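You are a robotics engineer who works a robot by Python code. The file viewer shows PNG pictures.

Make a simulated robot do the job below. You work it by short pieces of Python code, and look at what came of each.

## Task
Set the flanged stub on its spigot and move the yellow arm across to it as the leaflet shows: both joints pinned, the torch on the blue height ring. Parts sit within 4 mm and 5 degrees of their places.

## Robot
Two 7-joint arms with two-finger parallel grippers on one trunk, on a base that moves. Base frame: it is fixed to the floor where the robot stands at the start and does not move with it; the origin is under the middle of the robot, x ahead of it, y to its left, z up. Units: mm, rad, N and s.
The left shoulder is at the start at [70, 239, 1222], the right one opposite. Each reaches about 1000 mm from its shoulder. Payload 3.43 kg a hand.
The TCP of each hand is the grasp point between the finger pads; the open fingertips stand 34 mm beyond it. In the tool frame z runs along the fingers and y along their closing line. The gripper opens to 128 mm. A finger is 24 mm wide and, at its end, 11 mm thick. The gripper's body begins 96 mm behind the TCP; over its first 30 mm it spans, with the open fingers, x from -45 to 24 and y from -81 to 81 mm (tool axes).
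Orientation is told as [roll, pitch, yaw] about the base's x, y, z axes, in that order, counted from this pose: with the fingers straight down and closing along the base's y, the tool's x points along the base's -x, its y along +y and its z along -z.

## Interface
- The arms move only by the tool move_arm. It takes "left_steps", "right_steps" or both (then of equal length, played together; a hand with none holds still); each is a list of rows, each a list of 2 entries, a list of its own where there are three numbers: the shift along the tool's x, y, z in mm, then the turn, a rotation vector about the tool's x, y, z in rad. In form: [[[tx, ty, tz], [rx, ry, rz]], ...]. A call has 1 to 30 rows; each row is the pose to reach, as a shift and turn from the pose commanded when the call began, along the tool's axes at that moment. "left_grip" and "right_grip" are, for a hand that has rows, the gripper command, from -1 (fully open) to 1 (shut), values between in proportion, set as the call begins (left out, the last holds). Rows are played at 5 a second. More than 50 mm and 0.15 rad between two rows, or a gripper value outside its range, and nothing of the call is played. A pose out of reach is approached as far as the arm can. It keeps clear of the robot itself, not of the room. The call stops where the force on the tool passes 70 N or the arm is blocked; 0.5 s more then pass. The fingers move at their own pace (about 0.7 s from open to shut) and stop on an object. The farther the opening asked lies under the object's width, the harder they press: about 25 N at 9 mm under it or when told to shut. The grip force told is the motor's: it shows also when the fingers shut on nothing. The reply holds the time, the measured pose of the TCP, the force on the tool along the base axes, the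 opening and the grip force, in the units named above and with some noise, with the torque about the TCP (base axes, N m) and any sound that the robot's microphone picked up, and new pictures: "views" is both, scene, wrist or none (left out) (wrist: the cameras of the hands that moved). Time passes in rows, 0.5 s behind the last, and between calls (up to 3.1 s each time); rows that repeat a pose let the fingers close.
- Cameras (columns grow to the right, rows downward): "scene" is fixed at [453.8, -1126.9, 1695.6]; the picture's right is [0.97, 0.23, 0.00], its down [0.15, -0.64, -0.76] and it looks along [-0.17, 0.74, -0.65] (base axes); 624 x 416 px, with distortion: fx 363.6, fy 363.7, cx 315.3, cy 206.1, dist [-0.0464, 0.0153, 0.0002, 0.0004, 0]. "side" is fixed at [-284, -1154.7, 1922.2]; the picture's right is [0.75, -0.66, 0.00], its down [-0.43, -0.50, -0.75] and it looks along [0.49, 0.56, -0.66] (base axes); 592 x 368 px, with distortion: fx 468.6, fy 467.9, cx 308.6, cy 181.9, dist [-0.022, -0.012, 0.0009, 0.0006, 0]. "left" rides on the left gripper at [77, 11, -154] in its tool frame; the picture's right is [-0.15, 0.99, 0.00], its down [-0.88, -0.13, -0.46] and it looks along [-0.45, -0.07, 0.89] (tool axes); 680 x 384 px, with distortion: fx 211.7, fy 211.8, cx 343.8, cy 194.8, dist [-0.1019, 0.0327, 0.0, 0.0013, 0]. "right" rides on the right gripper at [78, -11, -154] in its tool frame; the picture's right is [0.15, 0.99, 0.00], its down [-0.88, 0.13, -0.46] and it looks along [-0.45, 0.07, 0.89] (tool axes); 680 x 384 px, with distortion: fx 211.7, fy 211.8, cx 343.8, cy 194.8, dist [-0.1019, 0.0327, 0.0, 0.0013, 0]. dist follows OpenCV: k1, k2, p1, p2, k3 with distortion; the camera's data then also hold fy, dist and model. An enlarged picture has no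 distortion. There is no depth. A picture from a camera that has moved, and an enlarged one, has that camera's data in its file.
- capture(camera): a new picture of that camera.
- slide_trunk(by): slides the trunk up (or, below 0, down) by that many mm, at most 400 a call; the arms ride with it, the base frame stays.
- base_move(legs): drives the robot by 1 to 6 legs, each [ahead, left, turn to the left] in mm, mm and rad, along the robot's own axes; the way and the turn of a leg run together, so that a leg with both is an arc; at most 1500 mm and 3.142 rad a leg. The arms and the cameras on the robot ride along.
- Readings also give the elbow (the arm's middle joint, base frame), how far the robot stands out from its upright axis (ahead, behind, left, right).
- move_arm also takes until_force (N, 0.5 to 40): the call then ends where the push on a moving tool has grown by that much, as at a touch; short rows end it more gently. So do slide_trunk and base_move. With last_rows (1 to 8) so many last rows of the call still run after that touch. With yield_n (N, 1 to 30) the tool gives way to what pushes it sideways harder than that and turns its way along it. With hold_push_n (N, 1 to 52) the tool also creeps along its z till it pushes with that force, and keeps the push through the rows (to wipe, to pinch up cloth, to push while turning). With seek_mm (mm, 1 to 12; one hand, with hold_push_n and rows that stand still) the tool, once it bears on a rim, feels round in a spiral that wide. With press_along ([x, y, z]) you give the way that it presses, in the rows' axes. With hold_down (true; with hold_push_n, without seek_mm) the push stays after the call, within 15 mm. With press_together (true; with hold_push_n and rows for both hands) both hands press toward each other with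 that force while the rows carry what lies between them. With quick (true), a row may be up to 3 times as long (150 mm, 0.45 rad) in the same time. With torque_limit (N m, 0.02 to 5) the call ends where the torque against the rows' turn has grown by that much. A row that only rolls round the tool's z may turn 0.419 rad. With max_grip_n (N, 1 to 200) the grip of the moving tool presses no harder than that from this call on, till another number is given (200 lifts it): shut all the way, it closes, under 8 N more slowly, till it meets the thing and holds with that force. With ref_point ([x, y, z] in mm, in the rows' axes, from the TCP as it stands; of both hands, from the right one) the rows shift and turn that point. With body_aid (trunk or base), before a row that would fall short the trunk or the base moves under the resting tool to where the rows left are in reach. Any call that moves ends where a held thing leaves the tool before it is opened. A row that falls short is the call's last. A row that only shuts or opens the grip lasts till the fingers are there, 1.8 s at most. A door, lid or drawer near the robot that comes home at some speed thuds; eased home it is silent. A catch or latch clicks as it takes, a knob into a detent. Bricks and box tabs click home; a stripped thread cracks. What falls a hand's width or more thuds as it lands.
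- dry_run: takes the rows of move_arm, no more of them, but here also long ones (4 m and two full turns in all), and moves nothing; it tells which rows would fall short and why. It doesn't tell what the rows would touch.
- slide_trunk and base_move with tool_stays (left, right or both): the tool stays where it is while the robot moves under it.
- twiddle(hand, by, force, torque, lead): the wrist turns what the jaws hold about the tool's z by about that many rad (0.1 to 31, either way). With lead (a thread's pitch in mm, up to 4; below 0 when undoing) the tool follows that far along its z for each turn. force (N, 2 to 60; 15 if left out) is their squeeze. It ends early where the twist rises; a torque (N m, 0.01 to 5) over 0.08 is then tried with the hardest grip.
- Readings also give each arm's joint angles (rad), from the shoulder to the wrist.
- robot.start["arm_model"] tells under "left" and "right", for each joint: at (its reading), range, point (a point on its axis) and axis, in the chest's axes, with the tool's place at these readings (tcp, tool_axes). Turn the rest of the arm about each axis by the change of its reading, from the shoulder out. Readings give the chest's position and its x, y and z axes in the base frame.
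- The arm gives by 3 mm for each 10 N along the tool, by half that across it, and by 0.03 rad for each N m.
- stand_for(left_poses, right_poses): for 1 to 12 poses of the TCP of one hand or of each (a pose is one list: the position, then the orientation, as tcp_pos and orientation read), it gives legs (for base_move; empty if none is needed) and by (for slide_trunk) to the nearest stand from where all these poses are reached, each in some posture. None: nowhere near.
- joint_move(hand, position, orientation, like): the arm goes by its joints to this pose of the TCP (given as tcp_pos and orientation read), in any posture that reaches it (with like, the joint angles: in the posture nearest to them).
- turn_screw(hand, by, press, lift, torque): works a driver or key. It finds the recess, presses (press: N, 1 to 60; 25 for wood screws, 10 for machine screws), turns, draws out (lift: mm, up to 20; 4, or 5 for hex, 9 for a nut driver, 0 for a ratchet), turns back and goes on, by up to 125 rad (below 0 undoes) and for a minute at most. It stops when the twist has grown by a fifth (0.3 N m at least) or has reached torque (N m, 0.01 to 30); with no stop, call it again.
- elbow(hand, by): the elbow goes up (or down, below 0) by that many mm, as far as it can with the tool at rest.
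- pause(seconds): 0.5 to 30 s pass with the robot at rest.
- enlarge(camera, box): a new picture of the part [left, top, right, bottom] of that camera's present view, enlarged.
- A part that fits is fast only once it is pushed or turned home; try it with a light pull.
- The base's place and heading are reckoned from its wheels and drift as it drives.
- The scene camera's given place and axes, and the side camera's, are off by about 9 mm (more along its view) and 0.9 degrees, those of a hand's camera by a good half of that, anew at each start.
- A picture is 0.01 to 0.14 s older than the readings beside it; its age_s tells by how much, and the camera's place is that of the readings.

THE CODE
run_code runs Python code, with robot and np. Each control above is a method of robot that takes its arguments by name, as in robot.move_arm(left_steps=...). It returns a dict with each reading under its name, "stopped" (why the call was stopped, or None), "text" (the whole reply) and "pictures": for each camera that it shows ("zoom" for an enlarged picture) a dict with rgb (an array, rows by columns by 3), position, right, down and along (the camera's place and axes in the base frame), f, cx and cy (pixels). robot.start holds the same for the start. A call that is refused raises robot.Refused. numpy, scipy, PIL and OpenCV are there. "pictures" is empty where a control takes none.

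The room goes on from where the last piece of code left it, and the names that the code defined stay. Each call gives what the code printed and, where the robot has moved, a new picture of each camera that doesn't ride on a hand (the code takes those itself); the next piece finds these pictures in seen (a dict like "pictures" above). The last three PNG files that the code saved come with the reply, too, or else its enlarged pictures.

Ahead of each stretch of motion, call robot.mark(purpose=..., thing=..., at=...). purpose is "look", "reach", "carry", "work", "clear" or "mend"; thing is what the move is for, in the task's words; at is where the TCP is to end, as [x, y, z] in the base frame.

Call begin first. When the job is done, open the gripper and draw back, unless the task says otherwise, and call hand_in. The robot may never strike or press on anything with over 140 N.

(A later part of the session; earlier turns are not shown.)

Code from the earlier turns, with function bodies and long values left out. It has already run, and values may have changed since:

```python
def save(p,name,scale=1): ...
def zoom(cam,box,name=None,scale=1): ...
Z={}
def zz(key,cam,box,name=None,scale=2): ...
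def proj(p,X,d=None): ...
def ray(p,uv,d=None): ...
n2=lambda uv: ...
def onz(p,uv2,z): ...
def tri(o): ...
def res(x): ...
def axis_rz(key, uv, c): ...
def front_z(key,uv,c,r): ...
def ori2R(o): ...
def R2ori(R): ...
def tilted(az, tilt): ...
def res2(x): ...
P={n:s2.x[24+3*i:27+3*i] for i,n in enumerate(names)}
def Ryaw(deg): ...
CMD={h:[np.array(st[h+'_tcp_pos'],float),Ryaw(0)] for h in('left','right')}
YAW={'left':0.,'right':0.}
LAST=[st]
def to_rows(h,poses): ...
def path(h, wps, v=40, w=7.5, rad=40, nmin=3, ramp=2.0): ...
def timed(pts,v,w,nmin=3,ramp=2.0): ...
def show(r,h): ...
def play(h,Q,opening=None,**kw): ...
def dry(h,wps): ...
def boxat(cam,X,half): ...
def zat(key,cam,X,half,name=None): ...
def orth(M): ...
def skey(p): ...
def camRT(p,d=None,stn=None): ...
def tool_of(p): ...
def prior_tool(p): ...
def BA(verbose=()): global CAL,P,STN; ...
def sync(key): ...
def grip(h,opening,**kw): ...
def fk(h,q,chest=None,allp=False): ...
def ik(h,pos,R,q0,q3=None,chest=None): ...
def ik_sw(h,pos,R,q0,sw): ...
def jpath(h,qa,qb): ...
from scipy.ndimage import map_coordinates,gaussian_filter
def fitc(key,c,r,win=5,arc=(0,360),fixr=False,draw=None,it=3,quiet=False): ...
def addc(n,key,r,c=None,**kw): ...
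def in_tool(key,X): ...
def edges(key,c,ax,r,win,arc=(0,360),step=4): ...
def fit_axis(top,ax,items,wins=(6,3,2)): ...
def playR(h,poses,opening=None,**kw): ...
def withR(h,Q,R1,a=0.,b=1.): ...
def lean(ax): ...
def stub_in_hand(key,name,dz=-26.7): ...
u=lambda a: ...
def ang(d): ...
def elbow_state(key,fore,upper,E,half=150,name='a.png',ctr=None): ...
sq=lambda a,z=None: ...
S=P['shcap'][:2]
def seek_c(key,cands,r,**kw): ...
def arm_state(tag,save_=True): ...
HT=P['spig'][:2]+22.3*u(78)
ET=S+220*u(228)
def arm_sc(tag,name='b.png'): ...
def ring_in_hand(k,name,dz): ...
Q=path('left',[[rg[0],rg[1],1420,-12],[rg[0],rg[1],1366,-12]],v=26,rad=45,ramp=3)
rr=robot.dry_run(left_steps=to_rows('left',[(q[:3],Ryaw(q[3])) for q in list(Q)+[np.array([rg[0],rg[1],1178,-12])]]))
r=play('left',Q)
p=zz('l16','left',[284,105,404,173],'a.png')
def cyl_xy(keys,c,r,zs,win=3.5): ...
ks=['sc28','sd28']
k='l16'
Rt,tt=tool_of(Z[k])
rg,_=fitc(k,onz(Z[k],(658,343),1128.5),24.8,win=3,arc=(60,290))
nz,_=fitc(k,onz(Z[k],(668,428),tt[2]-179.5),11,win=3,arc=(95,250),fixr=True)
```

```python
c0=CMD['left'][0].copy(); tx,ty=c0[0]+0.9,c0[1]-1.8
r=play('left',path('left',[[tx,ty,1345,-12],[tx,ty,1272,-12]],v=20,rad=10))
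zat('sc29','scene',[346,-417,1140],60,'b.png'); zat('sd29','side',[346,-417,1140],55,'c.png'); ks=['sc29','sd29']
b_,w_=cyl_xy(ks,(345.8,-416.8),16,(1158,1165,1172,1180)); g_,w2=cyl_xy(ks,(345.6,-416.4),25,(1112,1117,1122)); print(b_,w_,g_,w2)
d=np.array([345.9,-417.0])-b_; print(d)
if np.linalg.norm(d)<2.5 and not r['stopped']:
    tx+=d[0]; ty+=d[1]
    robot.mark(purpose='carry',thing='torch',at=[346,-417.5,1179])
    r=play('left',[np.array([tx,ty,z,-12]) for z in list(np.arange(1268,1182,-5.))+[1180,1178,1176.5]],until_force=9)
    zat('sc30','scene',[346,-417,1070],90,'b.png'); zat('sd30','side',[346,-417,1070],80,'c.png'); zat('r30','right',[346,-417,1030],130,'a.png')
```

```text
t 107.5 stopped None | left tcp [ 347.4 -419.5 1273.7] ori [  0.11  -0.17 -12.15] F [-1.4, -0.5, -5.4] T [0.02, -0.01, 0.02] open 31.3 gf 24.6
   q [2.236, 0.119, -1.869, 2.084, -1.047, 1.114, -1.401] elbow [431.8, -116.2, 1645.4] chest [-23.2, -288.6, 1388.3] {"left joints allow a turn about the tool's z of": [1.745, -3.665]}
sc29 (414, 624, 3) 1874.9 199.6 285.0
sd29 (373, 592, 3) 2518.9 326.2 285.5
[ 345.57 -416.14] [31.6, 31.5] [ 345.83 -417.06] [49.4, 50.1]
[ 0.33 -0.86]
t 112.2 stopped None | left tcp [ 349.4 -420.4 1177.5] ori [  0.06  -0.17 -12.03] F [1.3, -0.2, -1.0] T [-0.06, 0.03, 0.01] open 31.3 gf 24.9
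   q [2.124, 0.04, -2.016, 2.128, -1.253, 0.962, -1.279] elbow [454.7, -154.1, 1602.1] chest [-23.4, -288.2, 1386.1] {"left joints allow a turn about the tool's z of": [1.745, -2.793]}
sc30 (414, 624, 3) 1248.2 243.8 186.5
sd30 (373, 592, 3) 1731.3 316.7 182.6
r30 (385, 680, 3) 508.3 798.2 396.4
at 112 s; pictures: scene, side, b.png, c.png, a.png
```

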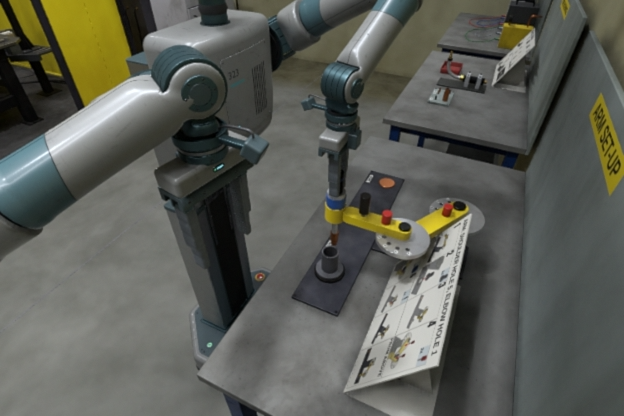

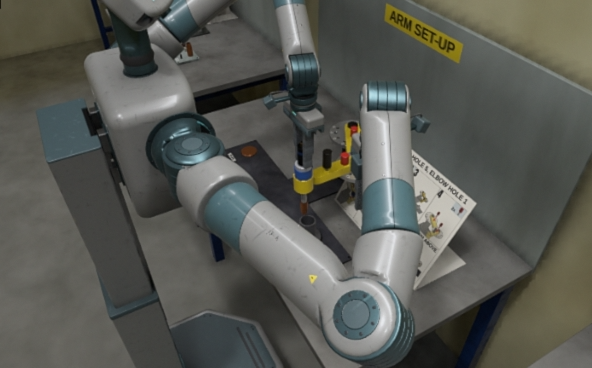

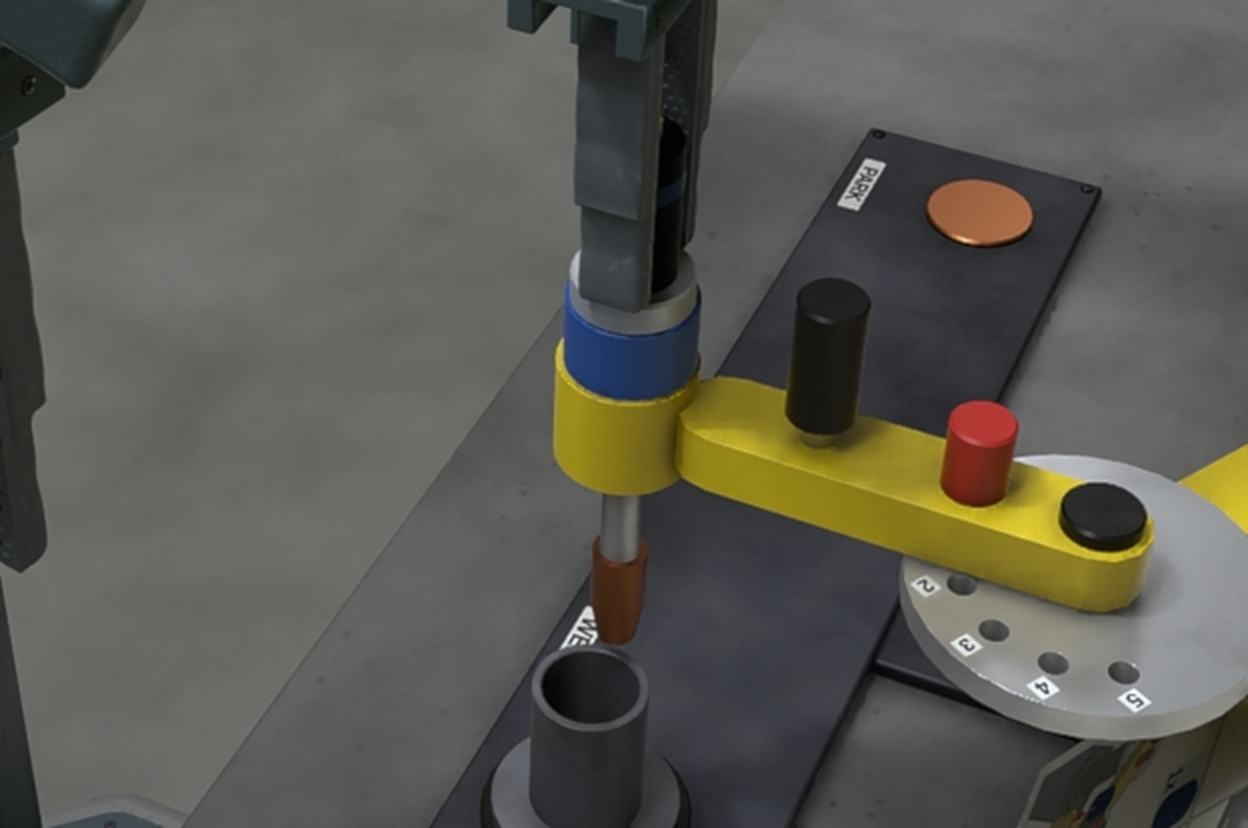

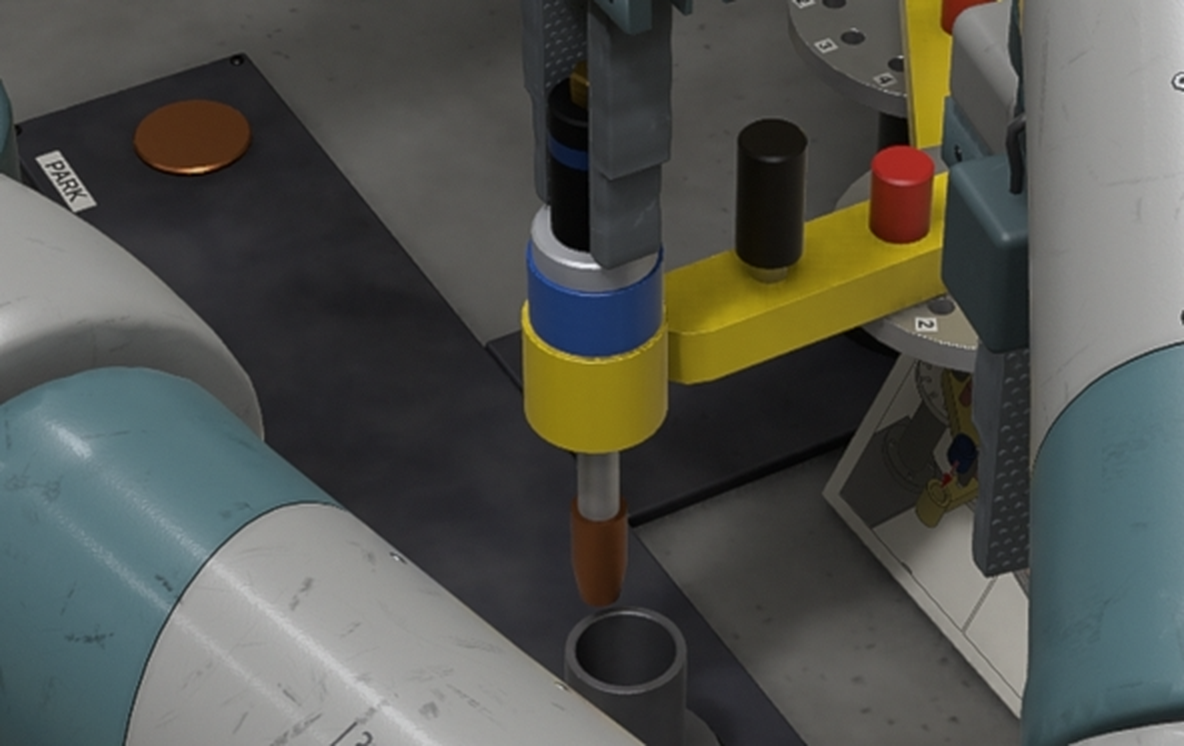

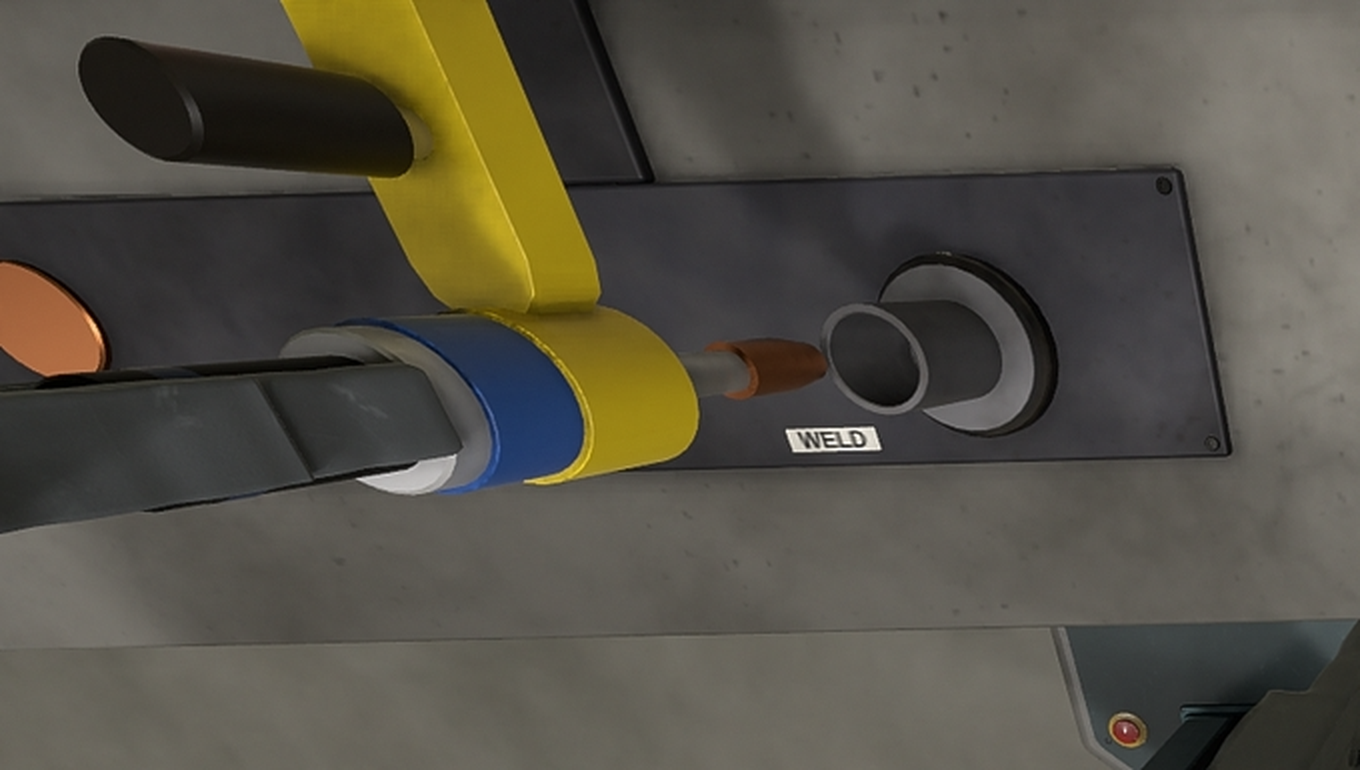

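```python
def final_state(tag):
    zat('sc'+tag,'scene',[346,-417,1070],65); zat('sd'+tag,'side',[346,-417,1070],58); ks=['sc'+tag,'sd'+tag]; out={}
    for nm,r_,zs_ in [('ring',25,(1110,1115,1120,1124)),('neck',7.8,(1012,1016,1020)),('noz',10.8,(975,980,985,990))]:
        c,w=cyl_xy(ks,HT,r_,zs_,win=2.2 if nm=='ring' else 3); print(nm,c,'err',c-HT,w); out[nm]=c-HT
    k='se'+tag; zat(k,'scene',[500,-445,1085],52); e,_=fitc(k,np.append(ET,1095),15,win=4,arc=(-5,175),fixr=True)
    print('elbow err',e[:2]-ET,'upper',ang(e[:2]-S)%360,'fore',ang(HT+out['ring']-e[:2])); out['e']=e[:2]-ET; return out
o=final_state('31')
```

```text
sc31 (414, 624, 3) 1725.5 218.1 176.4
sd31 (373, 592, 3) 2390.8 324.5 180.8
ring [ 346.34 -417.47] err [0.01 0.28] [49.2, 49.1]
neck [ 346.31 -418.58] err [-0.02 -0.83] [15.0, 15.9]
noz [ 346.57 -418.28] err [ 0.24 -0.53] [21.9, 22.3]
se31 (414, 624, 3) 2138.3 -159.4 95.0
se31 c [ 522.1 -455.  1095. ] r 15.0 n 59 / 60 med 0.09
elbow err [-0.37  0.28] upper 227.88036882126764 fore 167.9465467016936
at 112 s; pictures: 322_zoom.png, 324_zoom.png, 326_zoom.png
```

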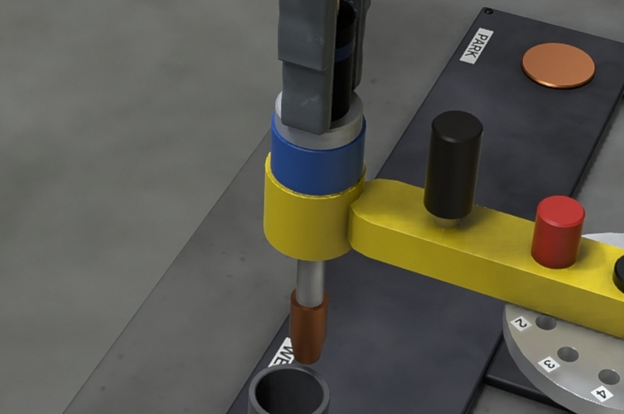

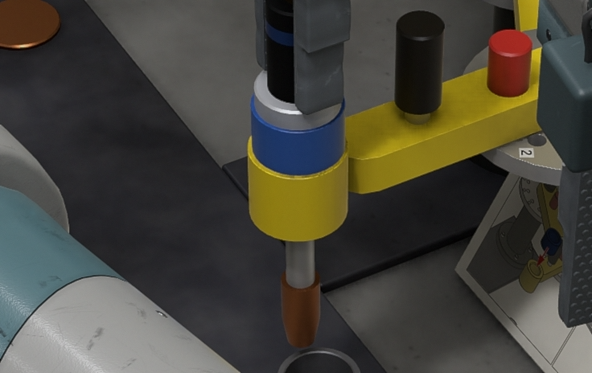

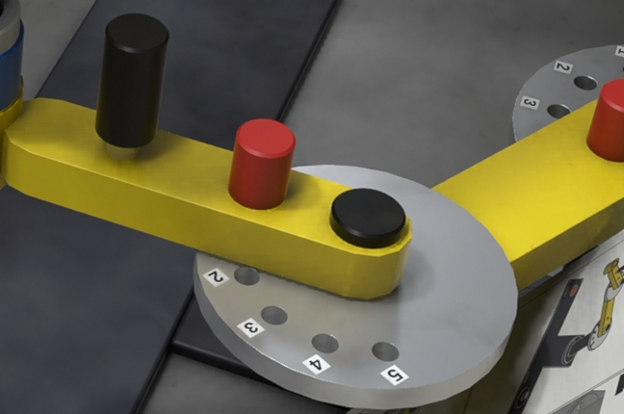

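```python
c0=CMD['left'][0].copy()
robot.mark(purpose='clear',thing='torch',at=[375,-310,1370])
r=grip('left',90)
r=play('left',path('left',[[c0[0],c0[1],1330,-12],[375,-310,1370,-12]],v=36,rad=50))
o=final_state('32')
zat('scF','scene',[480,-400,1050],125,'a.png'); zat('lF','left',[490,-400,1080],130,'b.png'); zat('scP','scene',[560,-390,1085],58,'c.png')
for nm,c,z in [('shoulder pin',S+55*u(228),P['shpin'][2]),('elbow pin',ET+46*u(168),P['elpin'][2])]:
    f,_=fitc('scP',np.append(c,z-0.6),12,win=4,arc=(-5,175),fixr=True); print(nm,f[:2]-c)
zat('scS','scene',[341,-439,900],52); fitc('scS',[341.7,-439.6,943.5],20.2,win=3); fitc('scS',[341.7,-439.6,876.5],39.6,win=3,arc=(170,380));
```

```text
t 113.8 stopped None | left tcp [ 349.4 -420.4 1177.6] ori [  0.17  -0.06 -12.03] F [-0.5, -0.9, 0.1] T [-0.02, -0.03, 0.01] open 89.6 gf 0.0
   q [2.122, 0.038, -2.014, 2.126, -1.251, 0.963, -1.281] elbow [451.6, -156.8, 1602.9] chest [-23.5, -288.0, 1386.0] {'left_mean force': [0.36, 0.17, -0.91], 'right_mean force': [0.12, -0.11, -0.1], "left joints allow a turn about the tool's z of": [1.745, -2.967]}
t 116.3 stopped None | left tcp [ 375.6 -307.9 1371.1] ori [ -0.06  -0.17 -12.15] F [0.0, 0.1, -0.2] T [0.0, -0.02, -0.02] open 89.6 gf 0.0
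   q [2.356, 0.447, -1.791, 2.149, -0.895, 1.339, -1.6] elbow [406.0, 29.9, 1665.6] chest [-25.2, -287.1, 1387.5] {"left joints allow a turn about the tool's z of": [1.745, -5.411]}
sc32 (414, 624, 3) 1725.5 218.1 176.4
sd32 (373, 592, 3) 2390.8 324.5 180.8
ring [ 346.26 -417.13] err [-0.07  0.61] [49.5, 49.1]
neck [ 345.78 -417.93] err [-0.55 -0.19] [15.3, 16.1]
noz [ 346.28 -417.42] err [-0.05  0.33] [21.2, 22.4]
se32 (414, 624, 3) 2138.3 -159.4 95.0
se32 c [ 521.97 -454.85 1095.  ] r 15.0 n 61 / 60 med 0.12
elbow err [-0.5   0.42] upper 227.82954064584072 fore 167.88393876270618
scF (414, 624, 3) 893.7 132.4 167.1
lF (385, 680, 3) 526.4 398.4 202.5
scP (414, 624, 3) 1933.0 -248.7 161.9
scP c [ 633.19 -332.01 1078.99] r 12.0 n 57 / 60 med 0.1
shoulder pin [0.32 0.65]
scP c [ 476.62 -445.21 1118.3 ] r 12.0 n 59 / 60 med 0.1
elbow pin [-0.86  0.51]
scS (414, 624, 3) 2169.3 223.9 -124.6
scS c [ 341.45 -440.42  943.5 ] r 19.81 n 121 / 120 med 0.09
scS c [ 341.37 -440.31  876.5 ] r 39.79 n 71 / 70 med 0.1
at 116 s; pictures: scene, side, a.png, b.png, c.png
```

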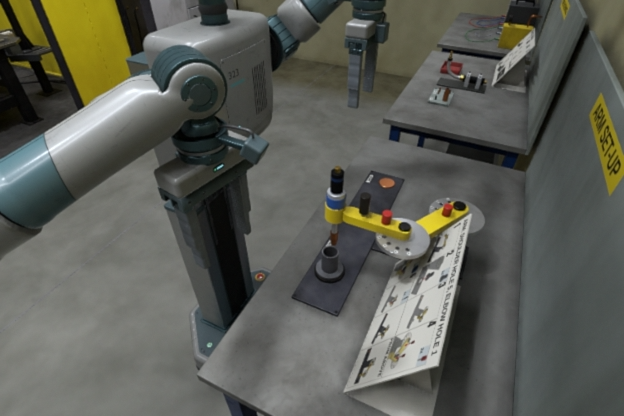

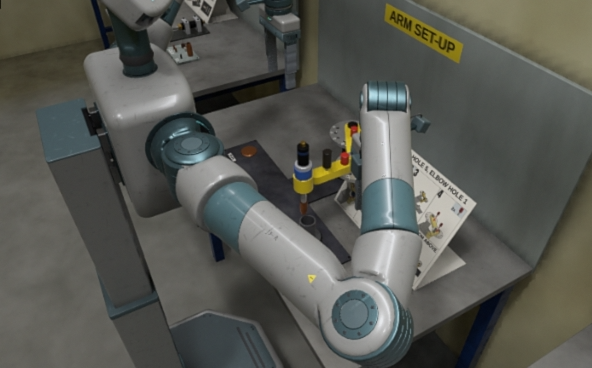

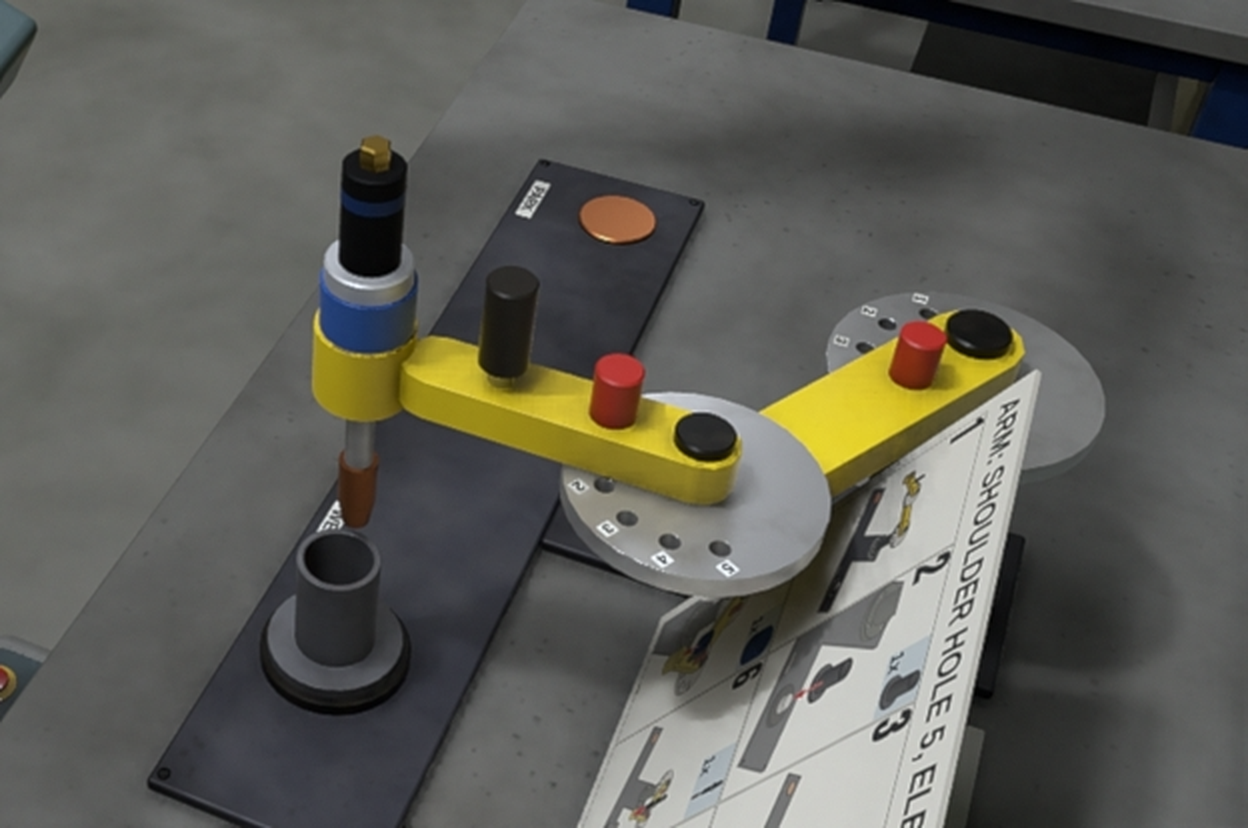

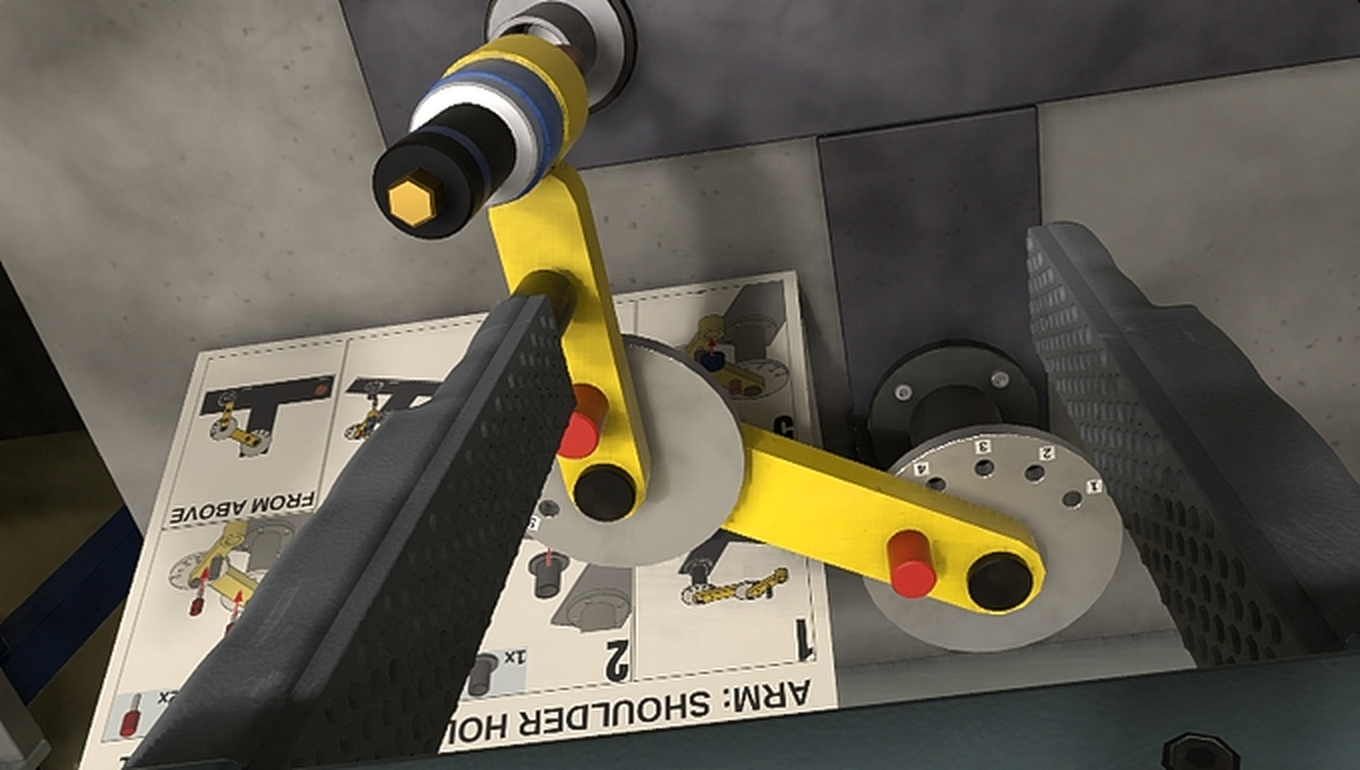

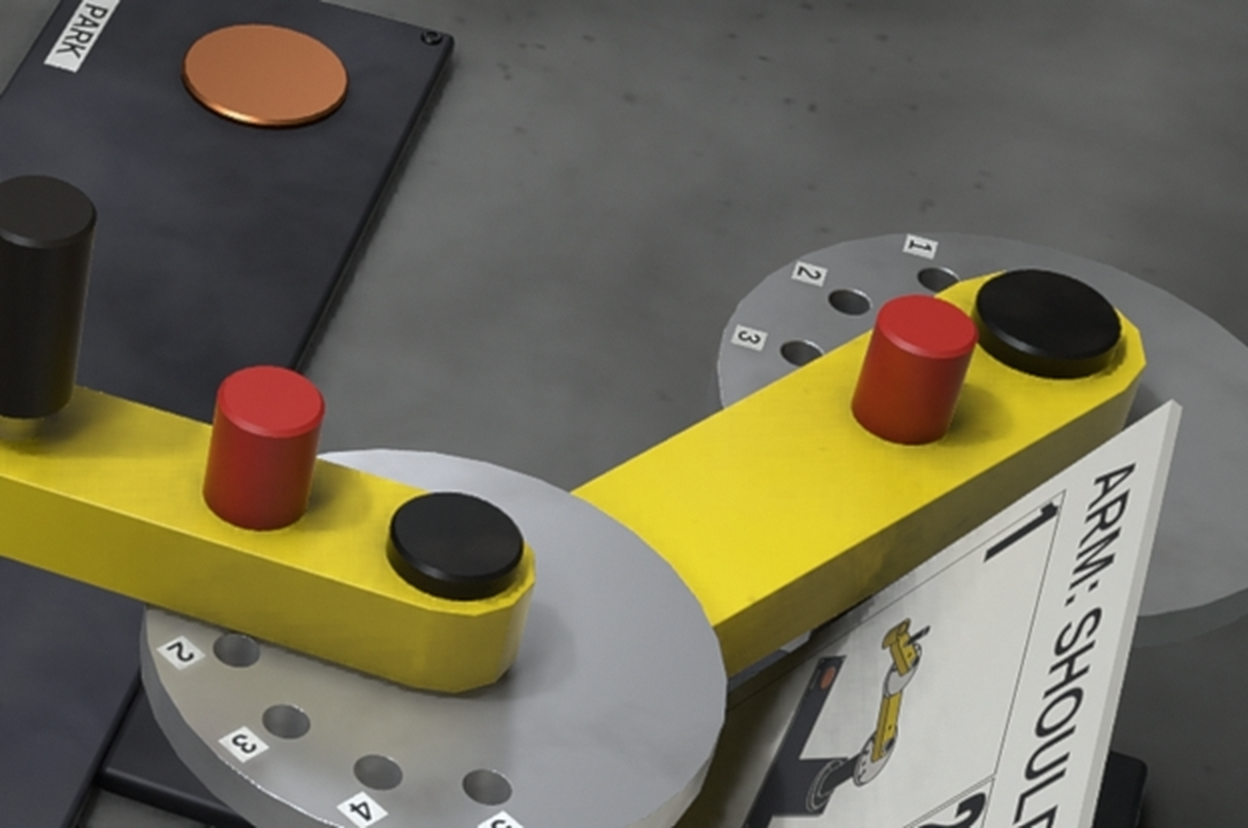

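Request:
hand_in()

```text
Handed in.
```

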